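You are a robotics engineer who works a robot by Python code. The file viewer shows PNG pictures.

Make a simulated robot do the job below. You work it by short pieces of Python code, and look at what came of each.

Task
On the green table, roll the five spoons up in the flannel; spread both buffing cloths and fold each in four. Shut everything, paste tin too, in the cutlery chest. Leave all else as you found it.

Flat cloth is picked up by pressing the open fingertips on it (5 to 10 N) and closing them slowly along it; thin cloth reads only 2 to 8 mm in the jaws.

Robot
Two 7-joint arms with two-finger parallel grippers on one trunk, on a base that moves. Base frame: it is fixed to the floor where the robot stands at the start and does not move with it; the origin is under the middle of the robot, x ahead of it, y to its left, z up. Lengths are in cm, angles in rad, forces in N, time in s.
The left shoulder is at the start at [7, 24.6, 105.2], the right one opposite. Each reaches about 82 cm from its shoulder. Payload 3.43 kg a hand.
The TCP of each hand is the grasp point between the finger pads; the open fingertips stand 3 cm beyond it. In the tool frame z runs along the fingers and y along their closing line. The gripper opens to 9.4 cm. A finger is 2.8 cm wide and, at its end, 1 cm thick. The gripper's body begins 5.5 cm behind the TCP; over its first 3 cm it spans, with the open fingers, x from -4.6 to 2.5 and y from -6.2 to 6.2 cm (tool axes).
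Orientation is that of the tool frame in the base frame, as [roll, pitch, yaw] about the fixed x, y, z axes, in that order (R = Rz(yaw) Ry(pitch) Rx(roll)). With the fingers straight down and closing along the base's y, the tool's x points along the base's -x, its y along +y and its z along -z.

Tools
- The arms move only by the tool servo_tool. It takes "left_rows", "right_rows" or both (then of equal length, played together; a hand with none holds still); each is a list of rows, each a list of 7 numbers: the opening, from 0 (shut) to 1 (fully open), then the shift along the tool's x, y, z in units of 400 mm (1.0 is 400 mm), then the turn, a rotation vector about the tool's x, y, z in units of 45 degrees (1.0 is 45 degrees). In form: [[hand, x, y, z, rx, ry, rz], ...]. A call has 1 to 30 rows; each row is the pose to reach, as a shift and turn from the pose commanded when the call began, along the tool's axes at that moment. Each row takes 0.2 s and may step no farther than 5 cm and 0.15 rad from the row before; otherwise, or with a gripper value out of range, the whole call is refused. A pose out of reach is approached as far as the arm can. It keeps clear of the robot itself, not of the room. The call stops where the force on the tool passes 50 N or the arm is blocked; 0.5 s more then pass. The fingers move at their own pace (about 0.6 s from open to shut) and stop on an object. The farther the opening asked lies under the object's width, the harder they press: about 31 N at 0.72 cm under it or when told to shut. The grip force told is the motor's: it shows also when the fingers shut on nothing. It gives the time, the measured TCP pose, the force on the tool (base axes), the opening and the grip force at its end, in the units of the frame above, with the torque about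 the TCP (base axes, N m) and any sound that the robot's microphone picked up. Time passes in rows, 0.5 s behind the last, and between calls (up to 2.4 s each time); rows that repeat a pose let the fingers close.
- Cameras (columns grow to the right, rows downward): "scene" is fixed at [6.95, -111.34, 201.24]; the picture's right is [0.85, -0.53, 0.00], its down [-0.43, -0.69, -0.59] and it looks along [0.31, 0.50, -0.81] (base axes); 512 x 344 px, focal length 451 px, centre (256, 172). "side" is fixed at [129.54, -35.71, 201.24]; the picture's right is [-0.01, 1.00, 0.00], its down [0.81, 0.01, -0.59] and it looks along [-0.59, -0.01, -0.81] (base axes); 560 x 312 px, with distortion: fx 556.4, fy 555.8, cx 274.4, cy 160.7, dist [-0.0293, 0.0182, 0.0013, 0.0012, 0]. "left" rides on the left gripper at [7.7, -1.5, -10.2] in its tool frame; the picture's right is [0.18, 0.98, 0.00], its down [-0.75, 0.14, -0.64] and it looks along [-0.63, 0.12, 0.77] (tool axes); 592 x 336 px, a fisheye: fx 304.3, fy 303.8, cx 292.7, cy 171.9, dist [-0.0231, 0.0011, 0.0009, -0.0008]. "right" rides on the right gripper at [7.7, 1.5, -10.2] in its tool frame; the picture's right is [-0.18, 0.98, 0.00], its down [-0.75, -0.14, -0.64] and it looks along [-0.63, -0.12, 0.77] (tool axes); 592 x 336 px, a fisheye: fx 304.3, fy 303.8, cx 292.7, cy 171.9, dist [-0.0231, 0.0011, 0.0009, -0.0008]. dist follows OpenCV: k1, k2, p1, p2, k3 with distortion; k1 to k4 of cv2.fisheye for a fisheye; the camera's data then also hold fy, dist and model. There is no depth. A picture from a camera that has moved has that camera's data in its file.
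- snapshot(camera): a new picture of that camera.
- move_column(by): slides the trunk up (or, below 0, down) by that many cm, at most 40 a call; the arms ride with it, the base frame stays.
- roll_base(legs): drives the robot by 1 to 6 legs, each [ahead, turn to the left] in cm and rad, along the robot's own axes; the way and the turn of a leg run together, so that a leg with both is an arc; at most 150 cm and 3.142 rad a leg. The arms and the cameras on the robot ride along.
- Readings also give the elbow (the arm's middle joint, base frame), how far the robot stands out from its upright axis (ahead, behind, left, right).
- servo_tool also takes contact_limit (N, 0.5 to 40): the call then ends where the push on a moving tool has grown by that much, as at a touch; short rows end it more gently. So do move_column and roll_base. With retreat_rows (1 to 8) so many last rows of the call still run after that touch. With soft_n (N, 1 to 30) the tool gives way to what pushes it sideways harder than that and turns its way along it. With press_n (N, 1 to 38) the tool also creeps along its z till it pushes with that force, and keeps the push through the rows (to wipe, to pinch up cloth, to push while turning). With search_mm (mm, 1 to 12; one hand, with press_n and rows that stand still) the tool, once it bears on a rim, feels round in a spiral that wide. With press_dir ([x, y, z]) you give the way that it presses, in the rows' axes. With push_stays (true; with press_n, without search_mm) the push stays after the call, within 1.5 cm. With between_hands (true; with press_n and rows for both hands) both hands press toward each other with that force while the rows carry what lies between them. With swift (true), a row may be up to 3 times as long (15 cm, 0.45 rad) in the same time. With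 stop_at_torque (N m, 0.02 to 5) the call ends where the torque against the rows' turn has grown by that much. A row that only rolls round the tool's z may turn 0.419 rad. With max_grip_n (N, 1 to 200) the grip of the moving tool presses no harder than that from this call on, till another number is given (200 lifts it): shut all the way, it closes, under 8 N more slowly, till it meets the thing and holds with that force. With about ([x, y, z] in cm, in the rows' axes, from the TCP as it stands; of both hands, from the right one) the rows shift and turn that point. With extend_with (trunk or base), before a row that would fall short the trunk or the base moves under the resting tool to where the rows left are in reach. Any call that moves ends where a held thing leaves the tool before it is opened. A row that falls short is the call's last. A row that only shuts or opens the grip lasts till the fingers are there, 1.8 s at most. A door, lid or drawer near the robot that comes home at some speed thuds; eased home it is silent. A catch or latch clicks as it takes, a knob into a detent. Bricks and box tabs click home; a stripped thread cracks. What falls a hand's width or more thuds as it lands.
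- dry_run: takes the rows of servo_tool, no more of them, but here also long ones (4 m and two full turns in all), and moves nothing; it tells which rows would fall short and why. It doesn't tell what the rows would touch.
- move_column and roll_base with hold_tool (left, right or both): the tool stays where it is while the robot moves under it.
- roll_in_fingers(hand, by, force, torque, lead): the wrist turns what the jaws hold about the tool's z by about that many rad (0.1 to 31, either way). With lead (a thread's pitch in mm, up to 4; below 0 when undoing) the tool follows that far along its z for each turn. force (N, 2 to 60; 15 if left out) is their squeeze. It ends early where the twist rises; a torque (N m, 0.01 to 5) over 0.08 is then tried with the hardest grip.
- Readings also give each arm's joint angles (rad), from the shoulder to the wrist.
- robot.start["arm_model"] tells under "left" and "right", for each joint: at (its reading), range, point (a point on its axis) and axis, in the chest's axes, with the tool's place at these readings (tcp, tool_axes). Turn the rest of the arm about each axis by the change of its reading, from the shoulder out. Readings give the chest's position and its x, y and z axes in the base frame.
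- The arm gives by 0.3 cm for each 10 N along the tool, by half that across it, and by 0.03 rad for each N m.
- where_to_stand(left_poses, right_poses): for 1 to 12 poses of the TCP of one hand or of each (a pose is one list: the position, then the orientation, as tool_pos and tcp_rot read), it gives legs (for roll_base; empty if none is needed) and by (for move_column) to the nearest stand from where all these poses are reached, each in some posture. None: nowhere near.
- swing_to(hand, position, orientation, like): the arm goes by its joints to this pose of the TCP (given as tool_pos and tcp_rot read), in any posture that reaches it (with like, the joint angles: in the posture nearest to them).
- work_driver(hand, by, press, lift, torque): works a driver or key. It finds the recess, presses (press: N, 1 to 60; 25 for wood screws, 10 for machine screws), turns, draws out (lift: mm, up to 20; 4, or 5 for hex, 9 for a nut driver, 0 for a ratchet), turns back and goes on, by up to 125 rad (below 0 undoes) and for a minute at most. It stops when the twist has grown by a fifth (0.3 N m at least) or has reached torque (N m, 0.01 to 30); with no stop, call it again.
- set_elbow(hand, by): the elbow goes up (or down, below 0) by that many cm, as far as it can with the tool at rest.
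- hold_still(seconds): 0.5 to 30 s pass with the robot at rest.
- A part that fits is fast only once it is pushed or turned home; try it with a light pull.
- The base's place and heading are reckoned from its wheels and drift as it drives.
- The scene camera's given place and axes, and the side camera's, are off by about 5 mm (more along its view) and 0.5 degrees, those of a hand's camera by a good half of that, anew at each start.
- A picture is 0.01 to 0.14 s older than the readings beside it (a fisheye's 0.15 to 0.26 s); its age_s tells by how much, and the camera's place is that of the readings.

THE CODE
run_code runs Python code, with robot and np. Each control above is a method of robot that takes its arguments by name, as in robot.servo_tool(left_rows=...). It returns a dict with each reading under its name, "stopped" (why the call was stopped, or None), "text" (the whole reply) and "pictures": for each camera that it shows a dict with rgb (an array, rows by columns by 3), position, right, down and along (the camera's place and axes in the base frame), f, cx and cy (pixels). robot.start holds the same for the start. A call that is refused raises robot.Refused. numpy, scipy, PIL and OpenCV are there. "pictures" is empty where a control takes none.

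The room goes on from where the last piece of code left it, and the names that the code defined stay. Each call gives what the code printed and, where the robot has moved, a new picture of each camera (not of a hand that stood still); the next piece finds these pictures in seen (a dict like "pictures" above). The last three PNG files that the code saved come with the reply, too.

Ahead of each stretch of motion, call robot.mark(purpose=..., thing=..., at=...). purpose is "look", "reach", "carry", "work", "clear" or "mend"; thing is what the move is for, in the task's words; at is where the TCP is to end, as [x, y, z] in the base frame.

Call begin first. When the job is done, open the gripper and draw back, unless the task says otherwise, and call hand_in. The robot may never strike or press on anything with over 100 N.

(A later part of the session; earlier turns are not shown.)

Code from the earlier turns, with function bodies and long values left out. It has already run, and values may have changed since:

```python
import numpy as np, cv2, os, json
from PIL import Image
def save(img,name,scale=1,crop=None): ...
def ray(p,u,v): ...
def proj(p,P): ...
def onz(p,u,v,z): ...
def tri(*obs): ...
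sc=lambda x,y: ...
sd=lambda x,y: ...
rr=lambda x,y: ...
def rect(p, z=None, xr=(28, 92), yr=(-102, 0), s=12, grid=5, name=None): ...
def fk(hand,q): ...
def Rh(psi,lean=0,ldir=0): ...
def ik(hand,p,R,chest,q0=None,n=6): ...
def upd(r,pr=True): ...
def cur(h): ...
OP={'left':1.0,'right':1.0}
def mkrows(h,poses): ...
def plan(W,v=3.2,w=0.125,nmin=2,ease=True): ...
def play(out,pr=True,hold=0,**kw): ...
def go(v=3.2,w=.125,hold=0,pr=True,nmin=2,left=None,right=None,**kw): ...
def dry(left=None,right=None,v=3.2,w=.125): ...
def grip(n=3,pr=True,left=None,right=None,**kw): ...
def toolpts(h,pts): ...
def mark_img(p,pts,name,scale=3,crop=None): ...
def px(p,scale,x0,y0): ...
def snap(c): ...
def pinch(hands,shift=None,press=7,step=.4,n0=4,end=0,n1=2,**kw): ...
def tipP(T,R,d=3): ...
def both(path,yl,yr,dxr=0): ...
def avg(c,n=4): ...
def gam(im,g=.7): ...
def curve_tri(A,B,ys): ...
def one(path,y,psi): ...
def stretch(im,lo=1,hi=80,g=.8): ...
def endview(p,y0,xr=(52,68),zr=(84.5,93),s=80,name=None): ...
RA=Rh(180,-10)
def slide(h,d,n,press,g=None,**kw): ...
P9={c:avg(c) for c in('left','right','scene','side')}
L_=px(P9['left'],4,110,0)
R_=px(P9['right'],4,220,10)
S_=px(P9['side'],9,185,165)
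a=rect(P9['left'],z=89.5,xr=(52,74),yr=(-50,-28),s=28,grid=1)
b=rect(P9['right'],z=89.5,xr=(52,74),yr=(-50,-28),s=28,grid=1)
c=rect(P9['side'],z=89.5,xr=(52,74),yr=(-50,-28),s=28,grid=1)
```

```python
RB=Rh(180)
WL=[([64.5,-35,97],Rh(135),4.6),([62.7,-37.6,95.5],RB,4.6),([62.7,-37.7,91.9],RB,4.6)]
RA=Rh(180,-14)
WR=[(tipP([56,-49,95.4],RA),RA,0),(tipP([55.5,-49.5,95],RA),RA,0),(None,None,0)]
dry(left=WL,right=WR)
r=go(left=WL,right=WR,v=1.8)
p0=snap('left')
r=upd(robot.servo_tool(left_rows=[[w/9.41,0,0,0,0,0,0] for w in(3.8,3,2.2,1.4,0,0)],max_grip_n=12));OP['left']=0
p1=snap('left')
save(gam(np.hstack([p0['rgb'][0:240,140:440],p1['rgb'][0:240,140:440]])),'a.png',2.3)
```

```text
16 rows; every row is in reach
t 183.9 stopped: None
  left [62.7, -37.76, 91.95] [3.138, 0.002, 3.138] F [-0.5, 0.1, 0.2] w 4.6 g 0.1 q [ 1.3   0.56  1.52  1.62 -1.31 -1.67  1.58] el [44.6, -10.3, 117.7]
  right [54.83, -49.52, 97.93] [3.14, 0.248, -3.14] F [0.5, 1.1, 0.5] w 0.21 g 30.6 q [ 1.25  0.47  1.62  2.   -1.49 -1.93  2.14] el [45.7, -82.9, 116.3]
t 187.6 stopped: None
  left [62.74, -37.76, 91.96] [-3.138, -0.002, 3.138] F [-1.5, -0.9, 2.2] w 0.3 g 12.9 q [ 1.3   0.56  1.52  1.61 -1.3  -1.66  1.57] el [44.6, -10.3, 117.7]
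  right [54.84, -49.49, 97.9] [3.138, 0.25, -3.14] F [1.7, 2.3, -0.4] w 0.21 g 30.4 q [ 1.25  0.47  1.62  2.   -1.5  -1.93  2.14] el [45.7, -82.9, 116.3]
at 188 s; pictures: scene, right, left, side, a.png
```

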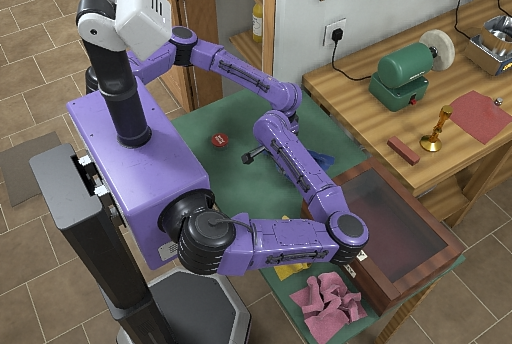

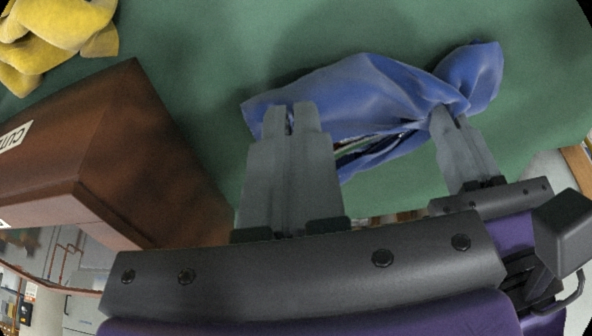

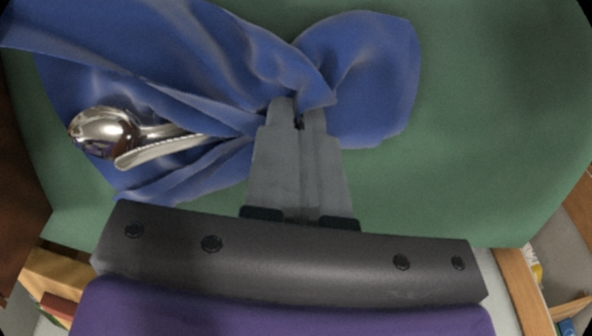

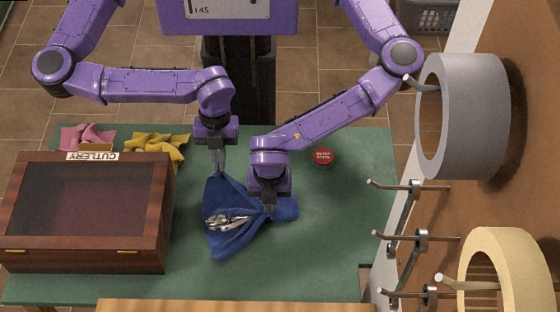

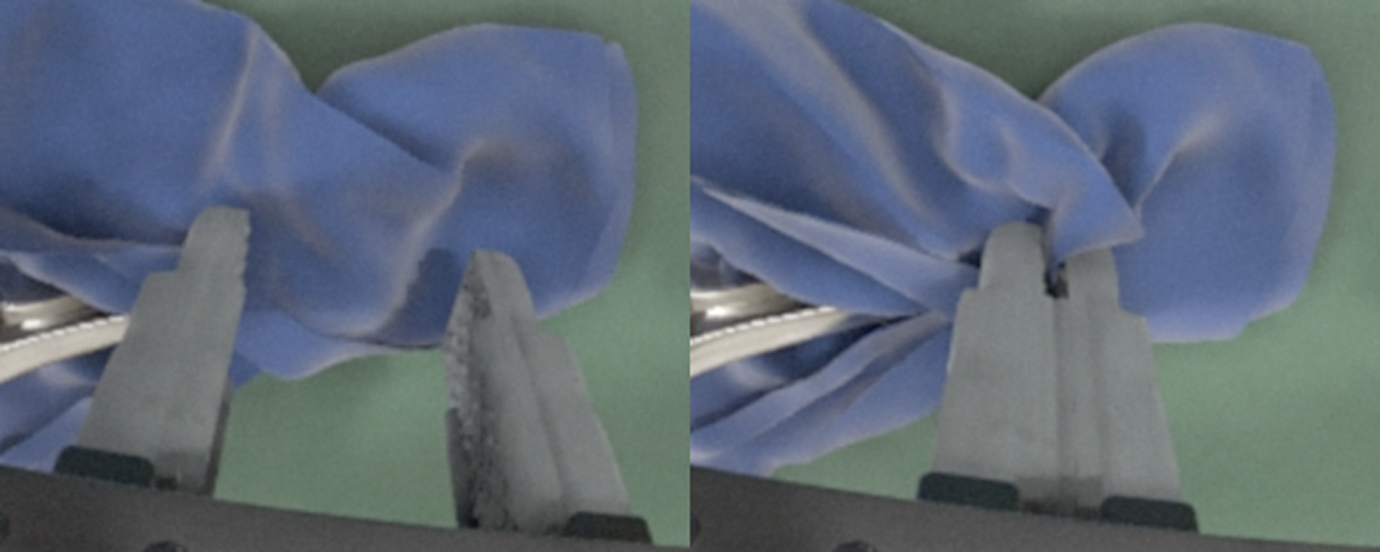

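```python
r=go(left=[([62.8,-37.8,98.3],RB,0)],v=1.2,contact_limit=6)
P9={c:snap(c) for c in('left','right','scene','side')}
save(gam(P9['left']['rgb'],.7),'a.png',3,(20,0,460,240))
save(gam(P9['side']['rgb'],.7),'c.png',9,(185,165,325,270))
```

```text
t 190.8 stopped: None
  left [62.77, -37.75, 98.19] [-3.142, 0.0, -3.138] F [-0.5, 0.4, -2.3] w 0.28 g 12.6 q [ 1.41  0.59  1.55  1.68 -1.16 -1.78  1.65] el [44.8, -9.6, 120.7]
  right [54.84, -49.51, 97.92] [3.14, 0.248, -3.14] F [0.3, 1.0, 0.2] w 0.21 g 30.7 q [ 1.25  0.47  1.62  2.   -1.5  -1.92  2.14] el [45.7, -82.9, 116.4]
at 191 s; pictures: scene, left, side, a.png, c.png
```

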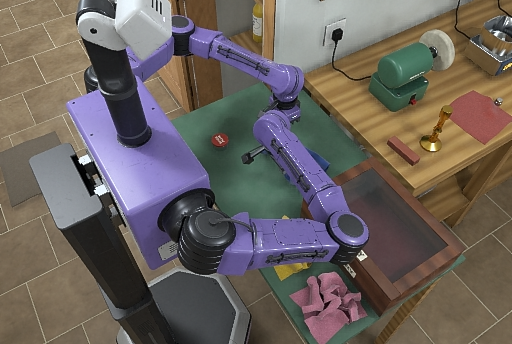

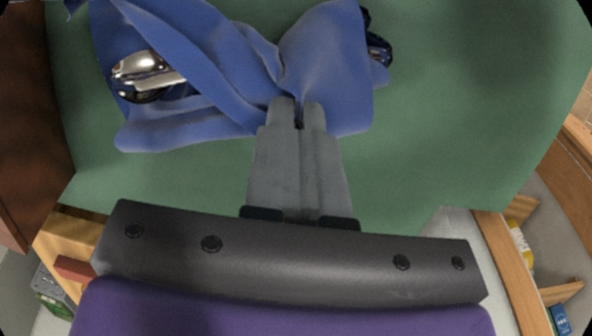

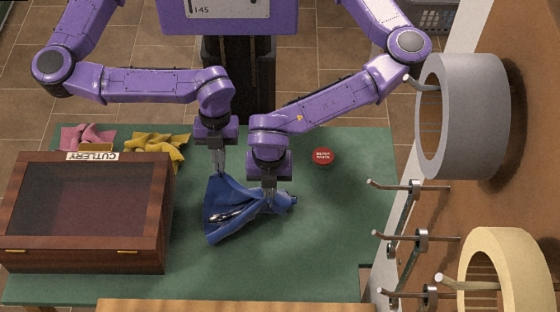

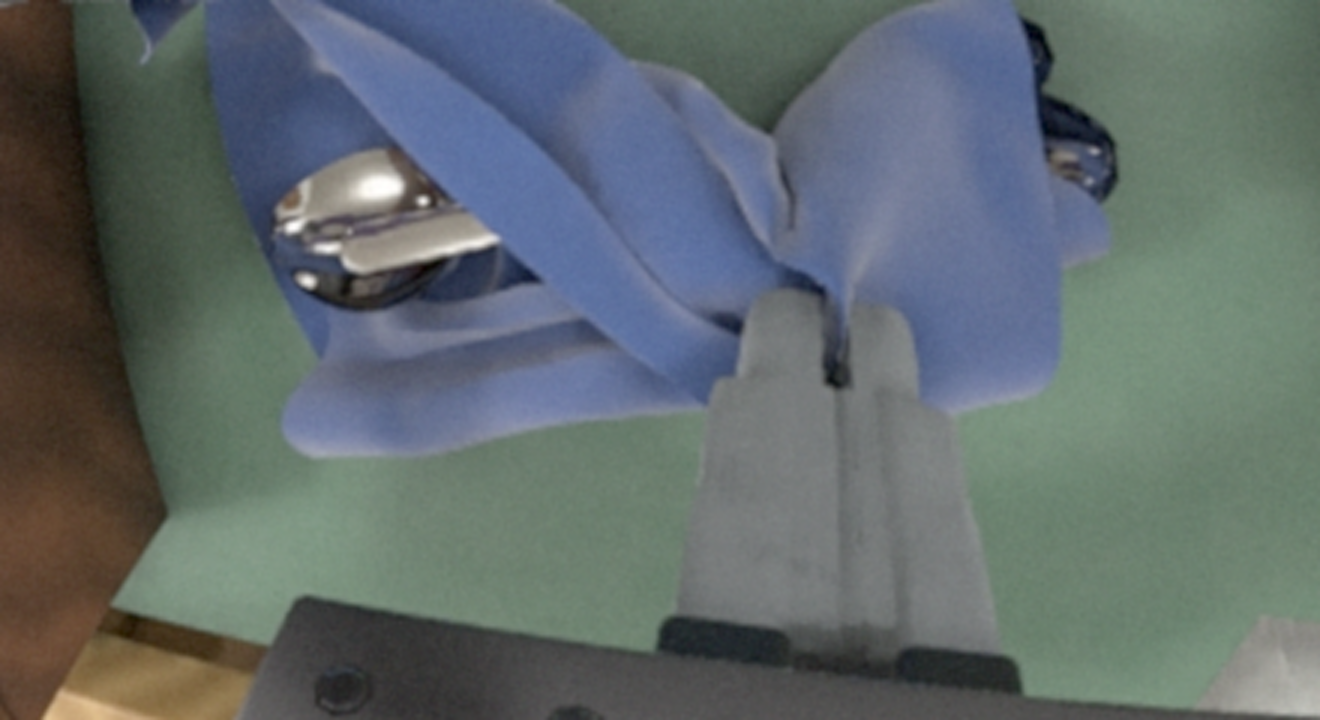

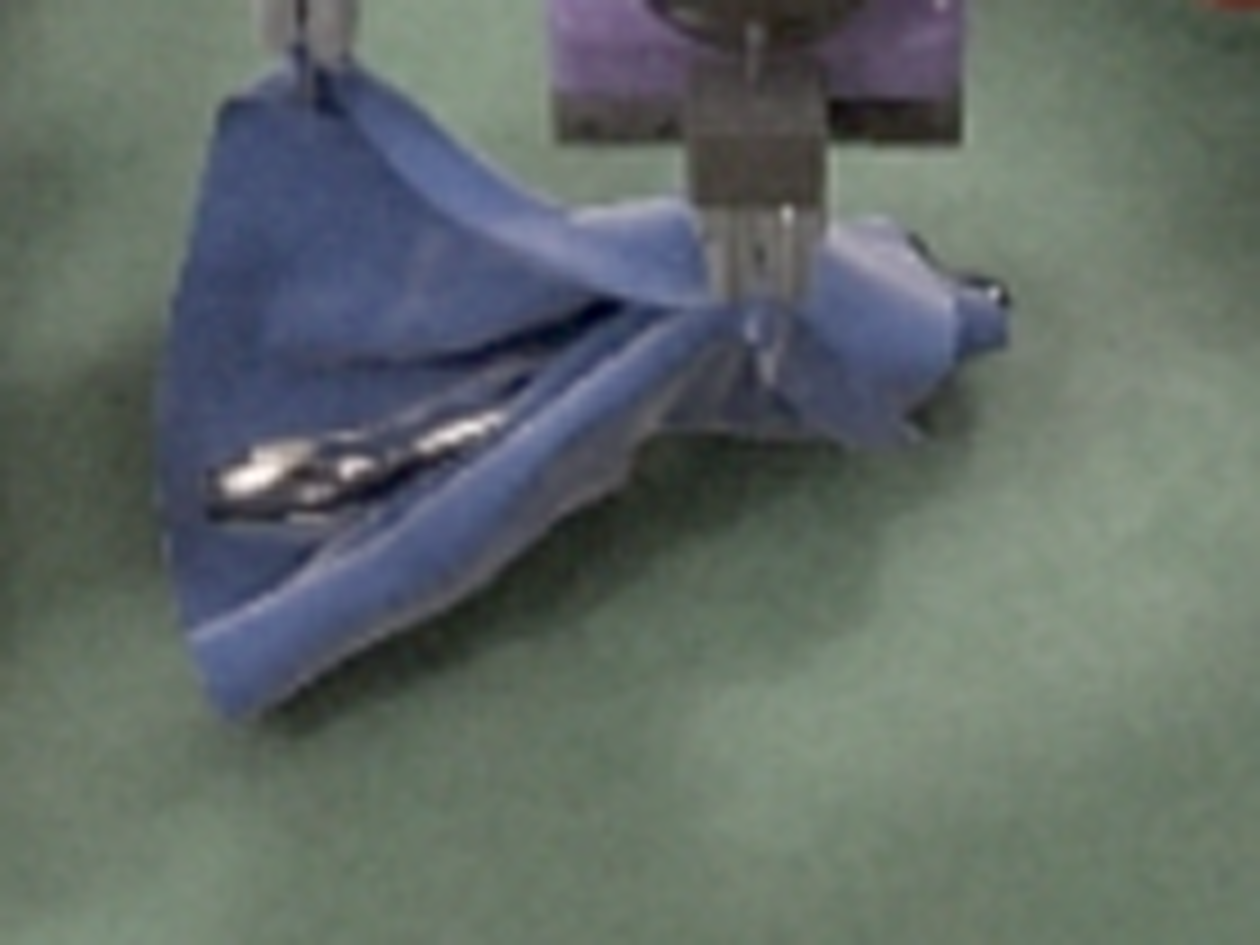

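```python
r=go(left=[([61.3,-37.6,95],RB,0),([59.6,-37.4,92.6],RB,0)],v=1.2,pr=False)
r=go(left=[([59.6,-37.3,93],RB,2.5),([61,-35,96],Rh(170),4),([63,-31.5,97],Rh(150),4)],v=1.8,max_grip_n=200)
P9={c:avg(c) for c in('left','right','scene','side')}
save(gam(P9['left']['rgb'],.7),'a.png',3.5,(20,0,400,240))
save(gam(P9['right']['rgb'],.7),'b.png',4,(220,10,520,210))
save(gam(P9['side']['rgb'],.7),'c.png',9,(185,165,325,270))
```

```text
t 197.2 stopped: None
  left [63.04, -31.54, 96.93] [3.142, 0.0, 2.613] F [-0.3, -0.3, -0.6] w 3.84 g 0.0 q [ 1.34  0.75  1.6   1.73 -1.2  -1.78  1.  ] el [42.0, -5.6, 119.7]
  right [54.83, -49.51, 97.91] [3.14, 0.248, -3.14] F [0.2, 0.9, 0.5] w 0.21 g 31.4 q [ 1.25  0.47  1.62  2.   -1.5  -1.93  2.14] el [45.7, -82.9, 116.4]
at 197 s; pictures: scene, left, side, a.png, b.png, c.png
```

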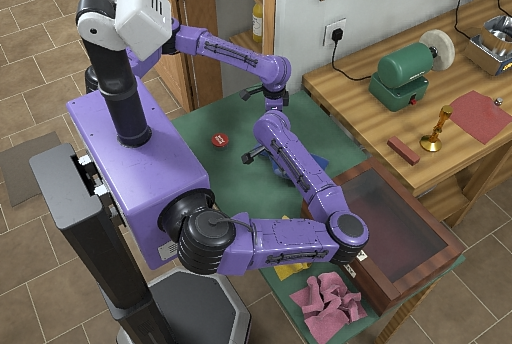

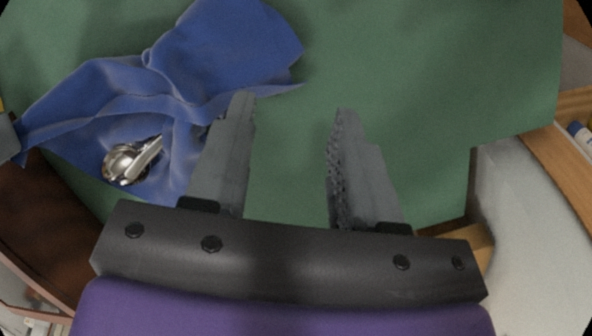

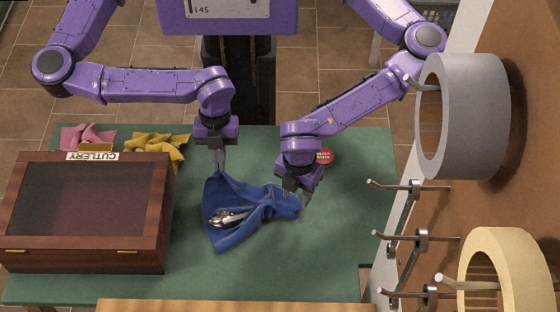

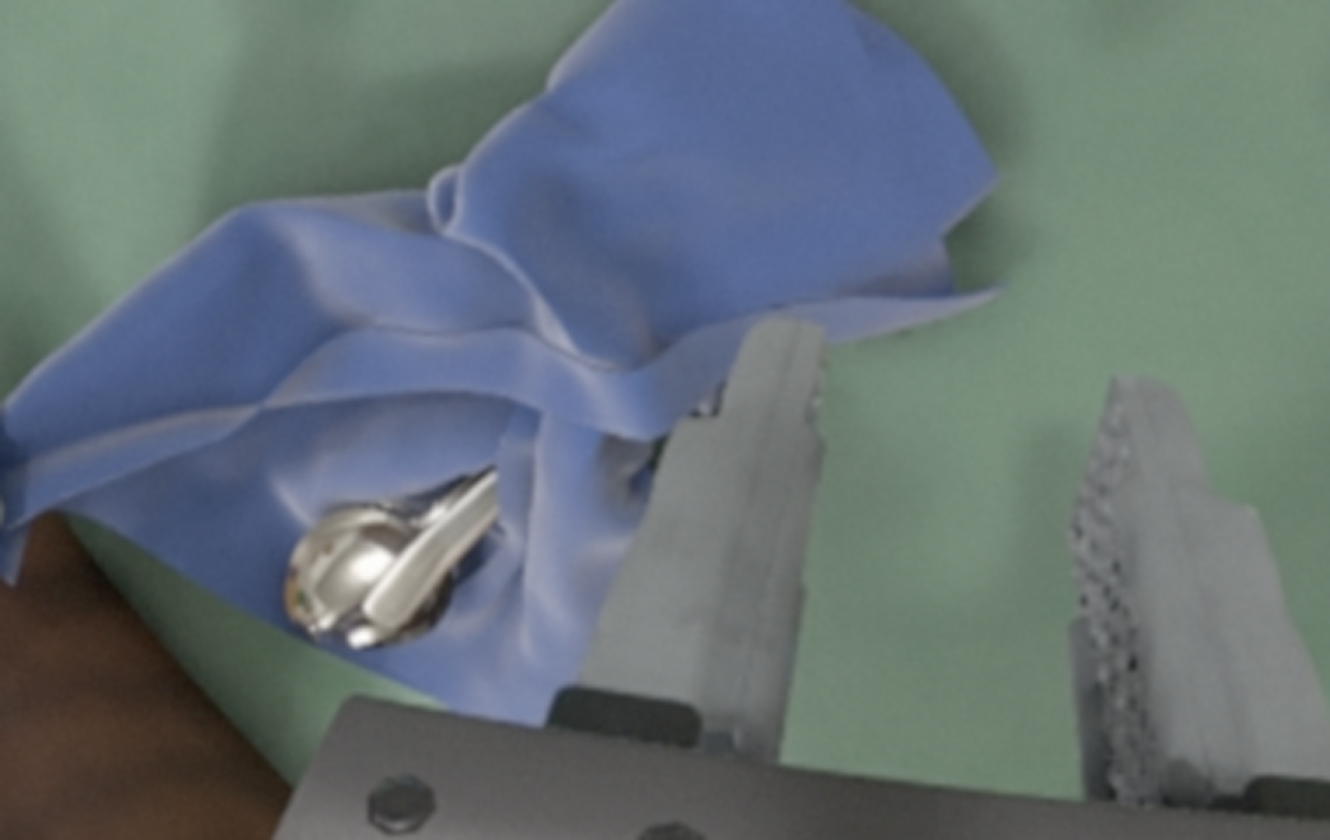

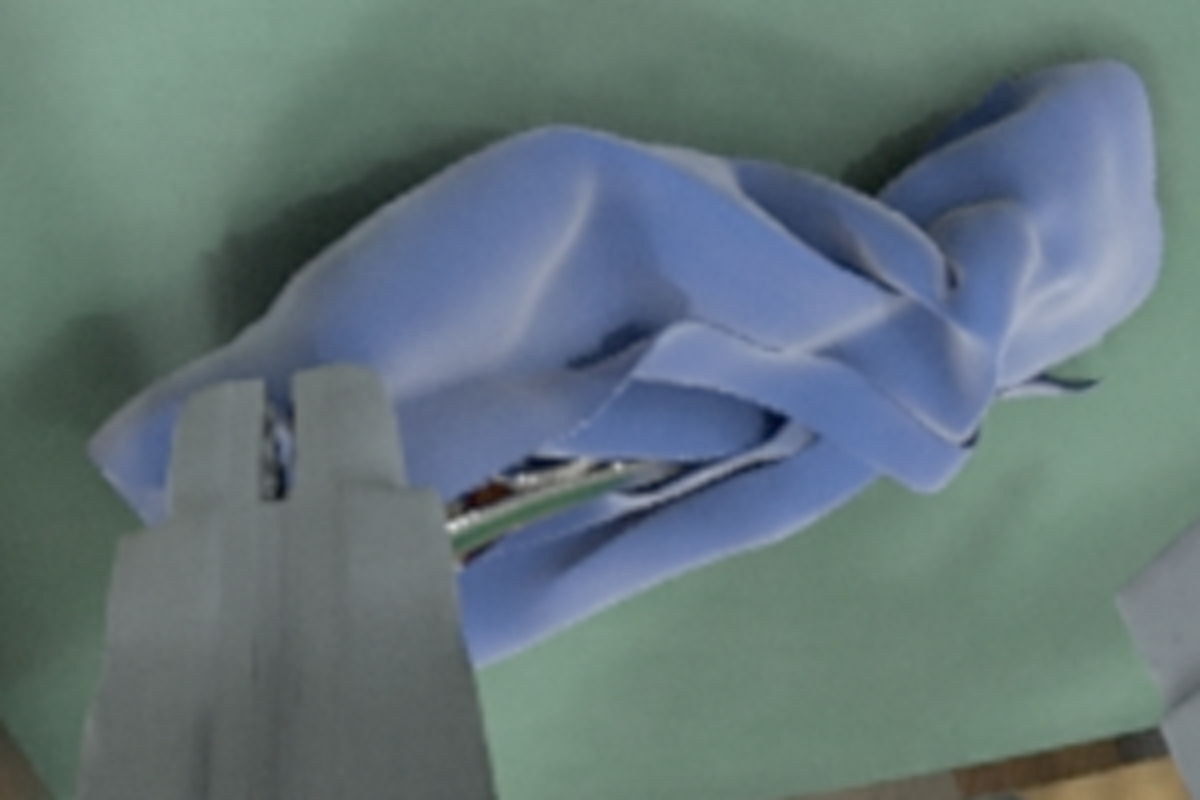

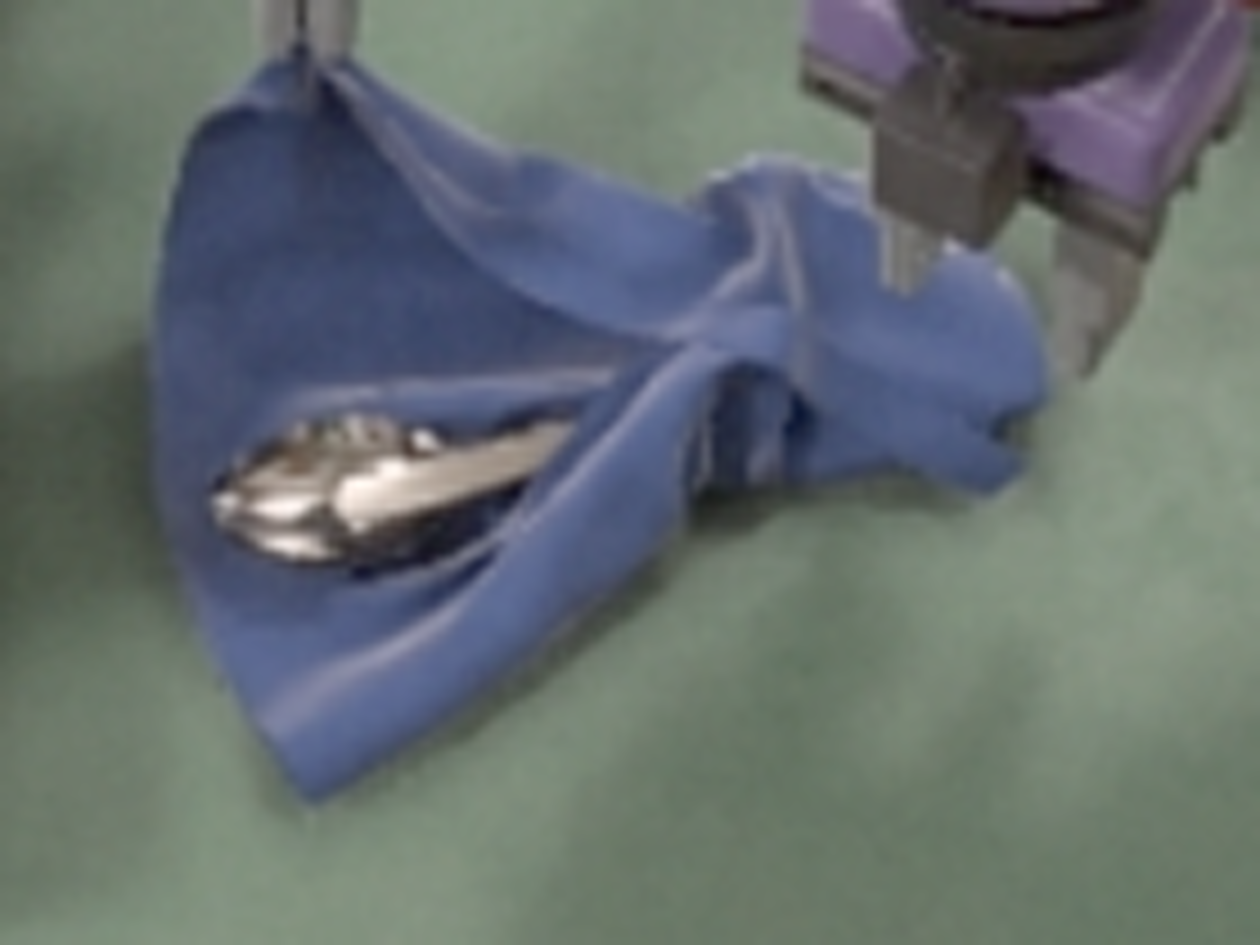

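```python
L_=px(P9['left'],3.5,20,0);R_=px(P9['right'],4,220,10);S_=px(P9['side'],9,185,165)
print('corner',tri(L_(1003,288),R_(1100,384),S_(1025,462)),tri(L_(1003,288),R_(1100,384)))
print('hem root',tri(L_(950,292),S_(990,490)))
print('end far',tri(L_(997,178),S_(1045,395)))
a=rect(P9['left'],z=87.3,xr=(52,74),yr=(-46,-24),s=28,grid=1)
b=rect(P9['right'],z=87.3,xr=(52,74),yr=(-46,-24),s=28,grid=1)
c=rect(P9['side'],z=87.3,xr=(52,74),yr=(-46,-24),s=28,grid=1)
Image.fromarray(gam(np.hstack([a,b,c]))).save('a.png')
```

```text
corner (array([ 63.5 , -30.94,  87.86]), [0.21, 0.12, 0.15]) (array([ 63.75, -30.79,  87.53]), [0.03, 0.03])
hem root (array([ 63.7 , -31.9 ,  86.93]), [0.02, 0.02])
end far (array([ 61.37, -30.31,  87.88]), [0.18, 0.18])
at 197 s; pictures: a.png
```

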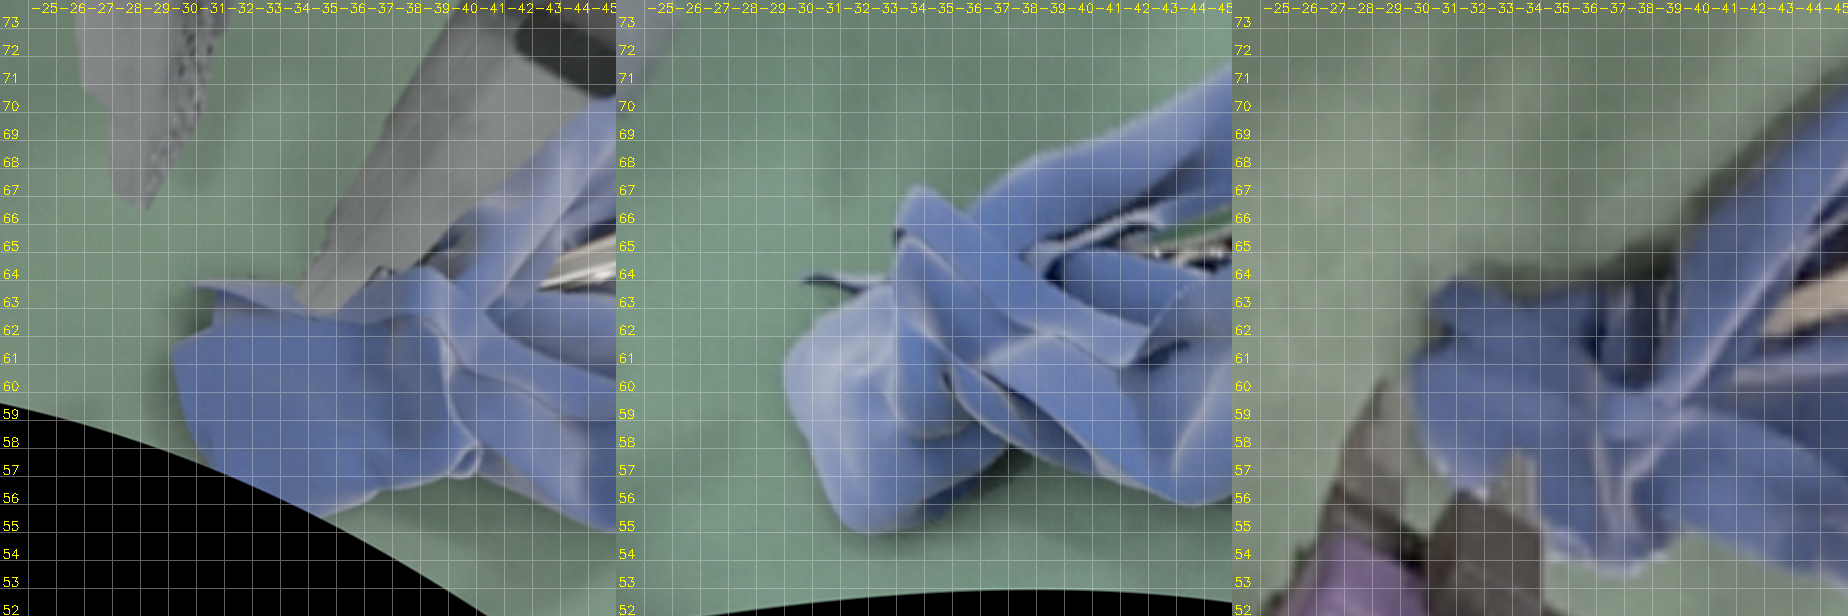

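```python
r=go(left=one([(63.9,91,0,2.6)],-31.2,105)+one([(63.9,89,0,2.6),(63.9,86.35,0,2.6)],-31.2,97),v=1.5,pr=False)
p0=snap('left')
r=upd(robot.servo_tool(left_rows=[[w/9.41,0,0,0,0,0,0] for w in(2,1.4,0,0)],max_grip_n=18));OP['left']=0
p1=snap('left')
save(gam(np.hstack([p0['rgb'][0:240,140:440],p1['rgb'][0:240,140:440]])),'a.png',2.3)
```

```text
t 201.8 stopped: None
  left [63.84, -31.17, 89.33] [-3.138, -0.002, 1.691] F [-0.3, -0.1, 0.7] w 0.16 g 19.2 q [ 1.15  0.69  1.66  1.59 -1.39 -1.68 -0.03] el [41.6, -7.0, 115.1]
  right [54.83, -49.52, 97.92] [3.14, 0.248, -3.14] F [0.3, 1.0, 0.3] w 0.21 g 31.1 q [ 1.25  0.47  1.62  2.   -1.5  -1.93  2.14] el [45.71, -82.9, 116.3]
at 202 s; pictures: scene, left, side, a.png
```

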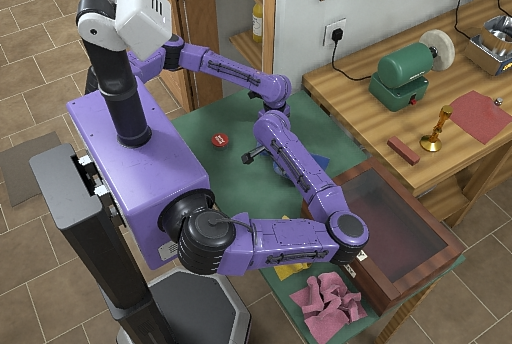

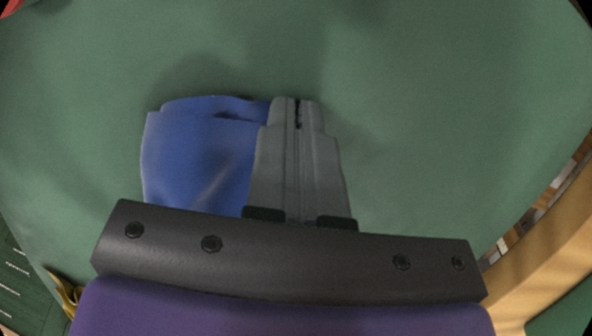

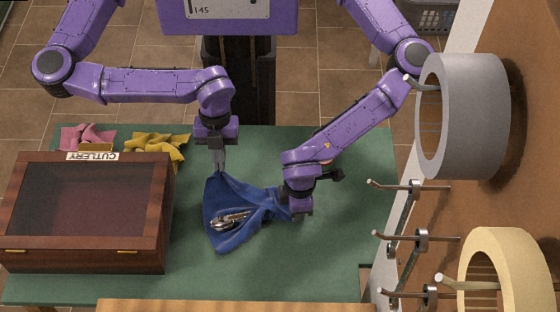

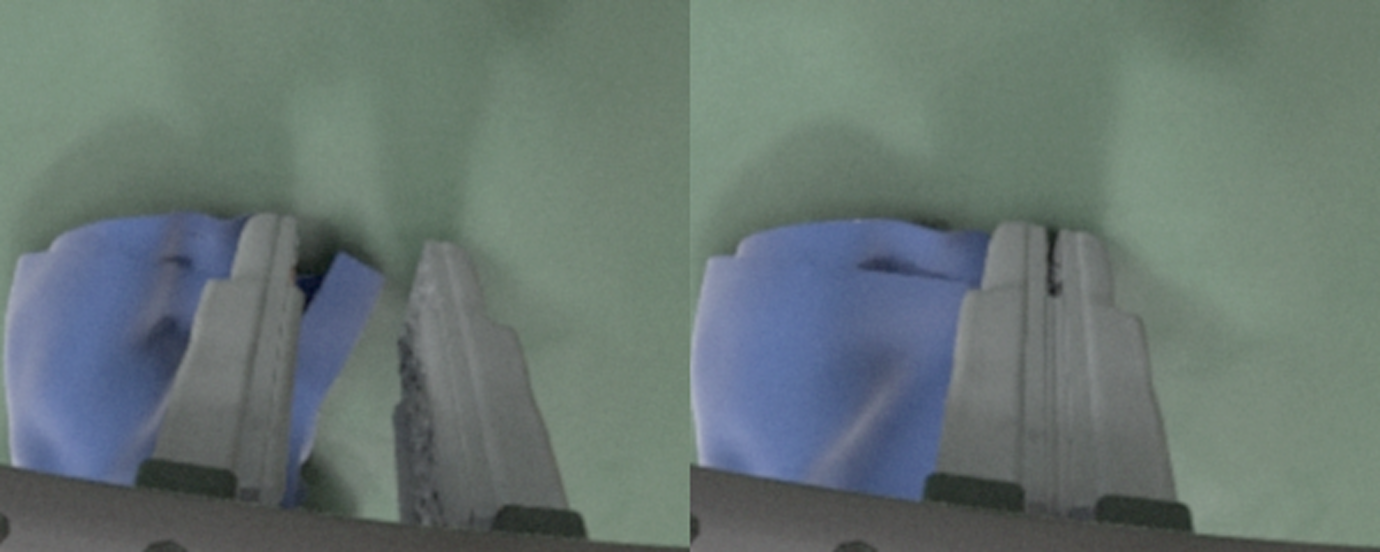

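```python
WL=[(tipP([63,-31,90.5],Rh(97)),Rh(97),0),(tipP([59,-30.6,96],Rh(95,-5)),Rh(95,-5),0),(tipP([53,-30.3,97.5],Rh(92,-10)),Rh(92,-10),0),(tipP([47.5,-30.3,95],Rh(90,-10)),Rh(90,-10),0)]
RA=Rh(180,-12)
WR=[(tipP([55.5,-49.8,95.5],RA),RA,0),(tipP([54.5,-50.5,96.5],RA),RA,0),(tipP([52.5,-51,96.5],RA),RA,0),(tipP([50,-51.3,94.5],RA),RA,0)]
dry(left=WL,right=WR)
r=go(left=WL,right=WR,v=1.6,contact_limit=6)
P9={c:avg(c) for c in('left','right','scene','side')}
save(gam(P9['left']['rgb'],.7),'a.png',3.5,(220,0,592,240))
save(gam(P9['right']['rgb'],.7),'b.png',3.5,(220,10,592,230))
save(gam(P9['side']['rgb'],.7),'c.png',9,(185,150,325,265))
```

```text
9 rows; every row is in reach
t 211.9 stopped: None
  left [47.0, -30.33, 97.93] [2.967, 0.0, 1.574] F [0.6, 0.4, -0.7] w 0.16 g 18.6 q [ 1.2   1.12  1.61  2.47 -1.52 -1.78  0.35] el [33.6, 1.6, 119.5]
  right [49.34, -51.29, 97.45] [3.136, 0.211, 3.142] F [0.7, 0.4, 0.4] w 0.21 g 30.9 q [ 1.24  0.55  1.58  2.18 -1.48 -1.96  2.27] el [44.7, -85.0, 116.2]
at 212 s; pictures: scene, right, left, side, a.png, b.png, c.png
```

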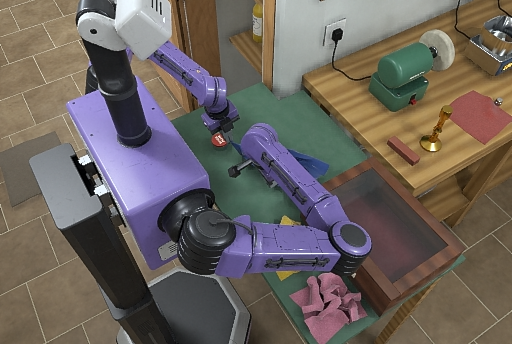

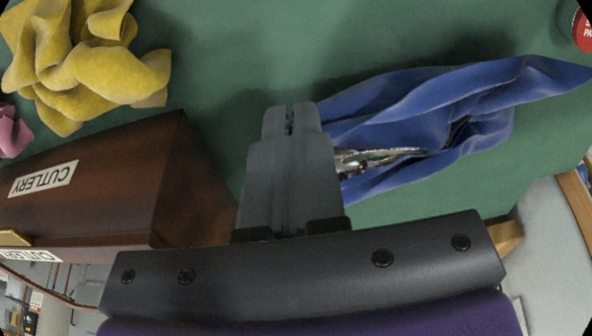

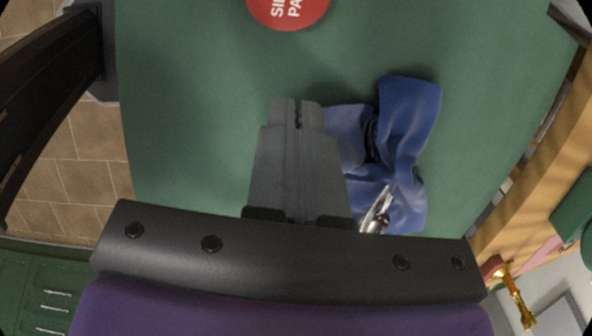

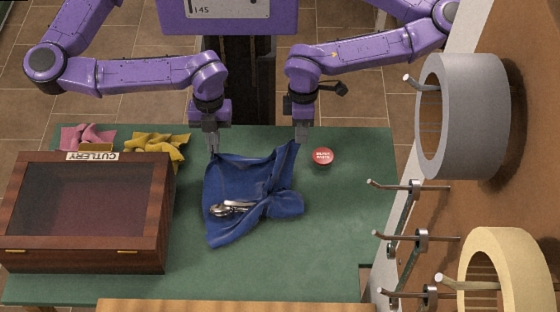

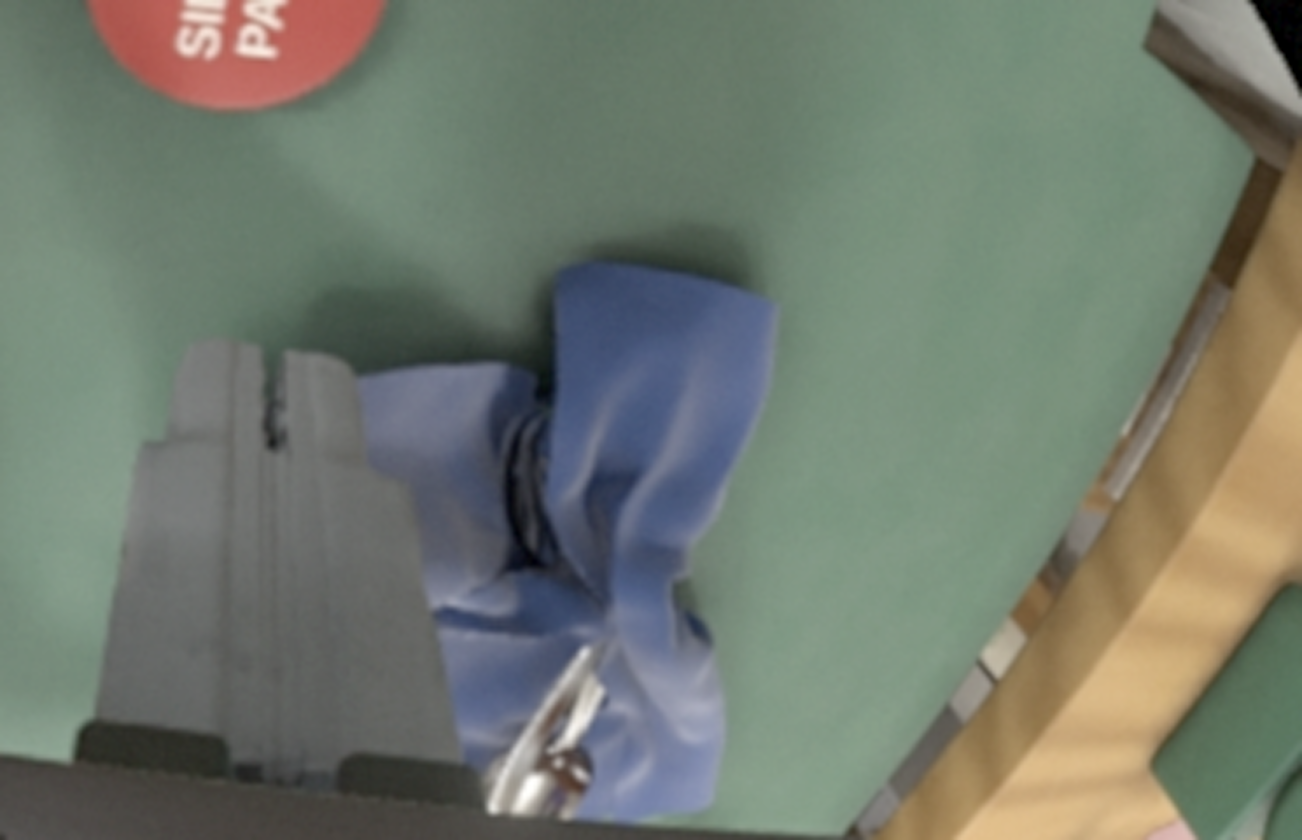

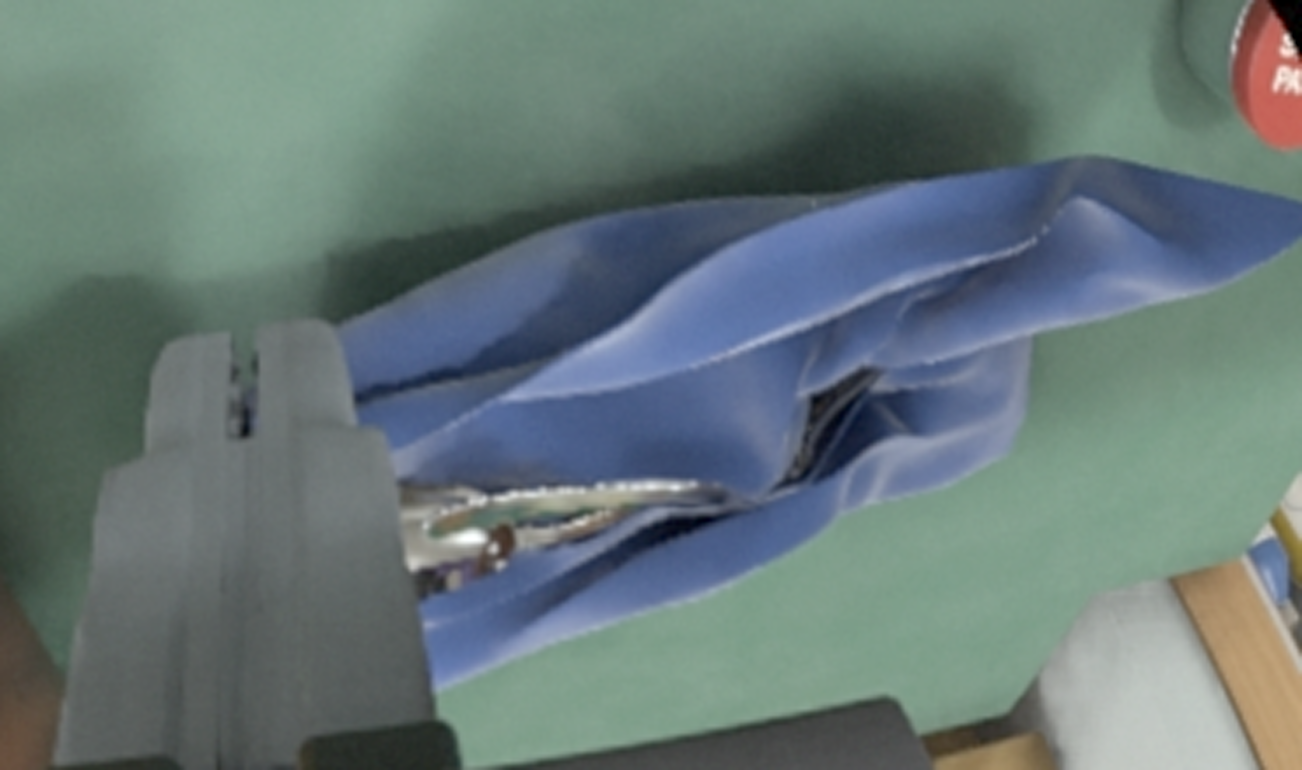

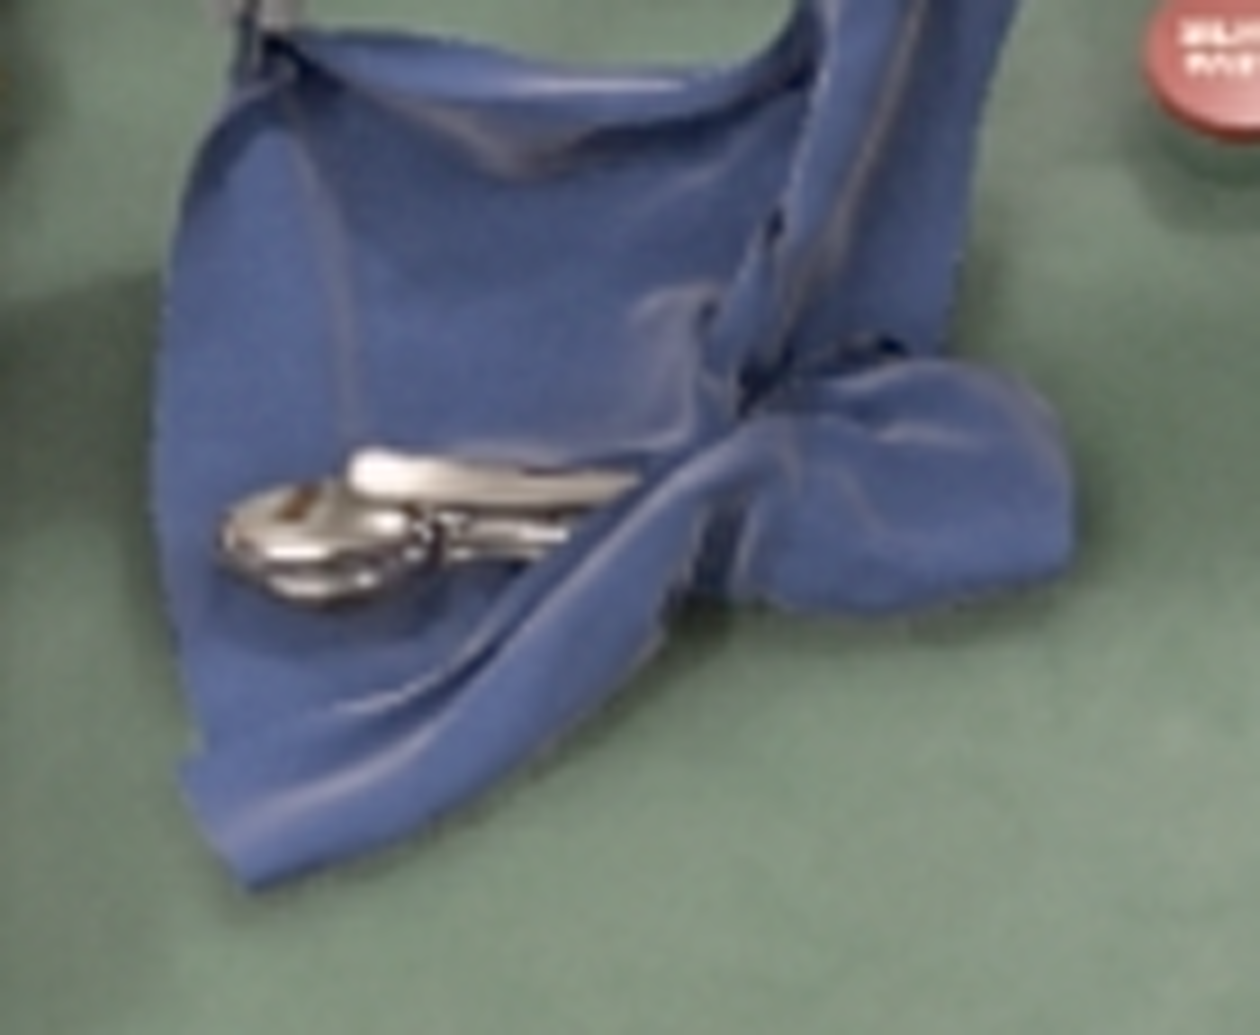

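```python
A=Rh(90,0);B=Rh(180,-5)
WL=[(tipP([45,-29.8,91.5],Rh(90,-5)),Rh(90,-5),0),(tipP([43.3,-29.7,87.2],A),A,0)]
WR=[(tipP([47,-52.5,91.5],Rh(180,-8)),Rh(180,-8),0),(tipP([45,-53.2,87.2],B),B,0)]
dry(left=WL,right=WR)
r=go(left=WL,right=WR,v=1.4,contact_limit=6)
P9={c:avg(c) for c in('left','right','scene','side')}
save(gam(P9['left']['rgb'],.7),'a.png',3.5,(220,0,592,240))
save(gam(P9['side']['rgb'],.7),'c.png',9,(185,140,325,255))
```

```text
5 rows; every row is in reach
t 216.1 stopped: None
  left [43.29, -29.7, 90.21] [3.138, -0.003, 1.571] F [0.4, 0.0, 0.0] w 0.16 g 18.9 q [ 1.05  1.1   1.51  2.38 -1.62 -1.66  0.26] el [32.9, 1.3, 116.8]
  right [44.68, -53.19, 90.21] [-3.136, 0.086, -3.142] F [0.6, 0.6, 0.5] w 0.21 g 31.0 q [ 1.08  0.6   1.48  2.19 -1.61 -1.84  2.21] el [42.3, -86.5, 112.6]
at 216 s; pictures: scene, right, left, side, a.png, c.png
```

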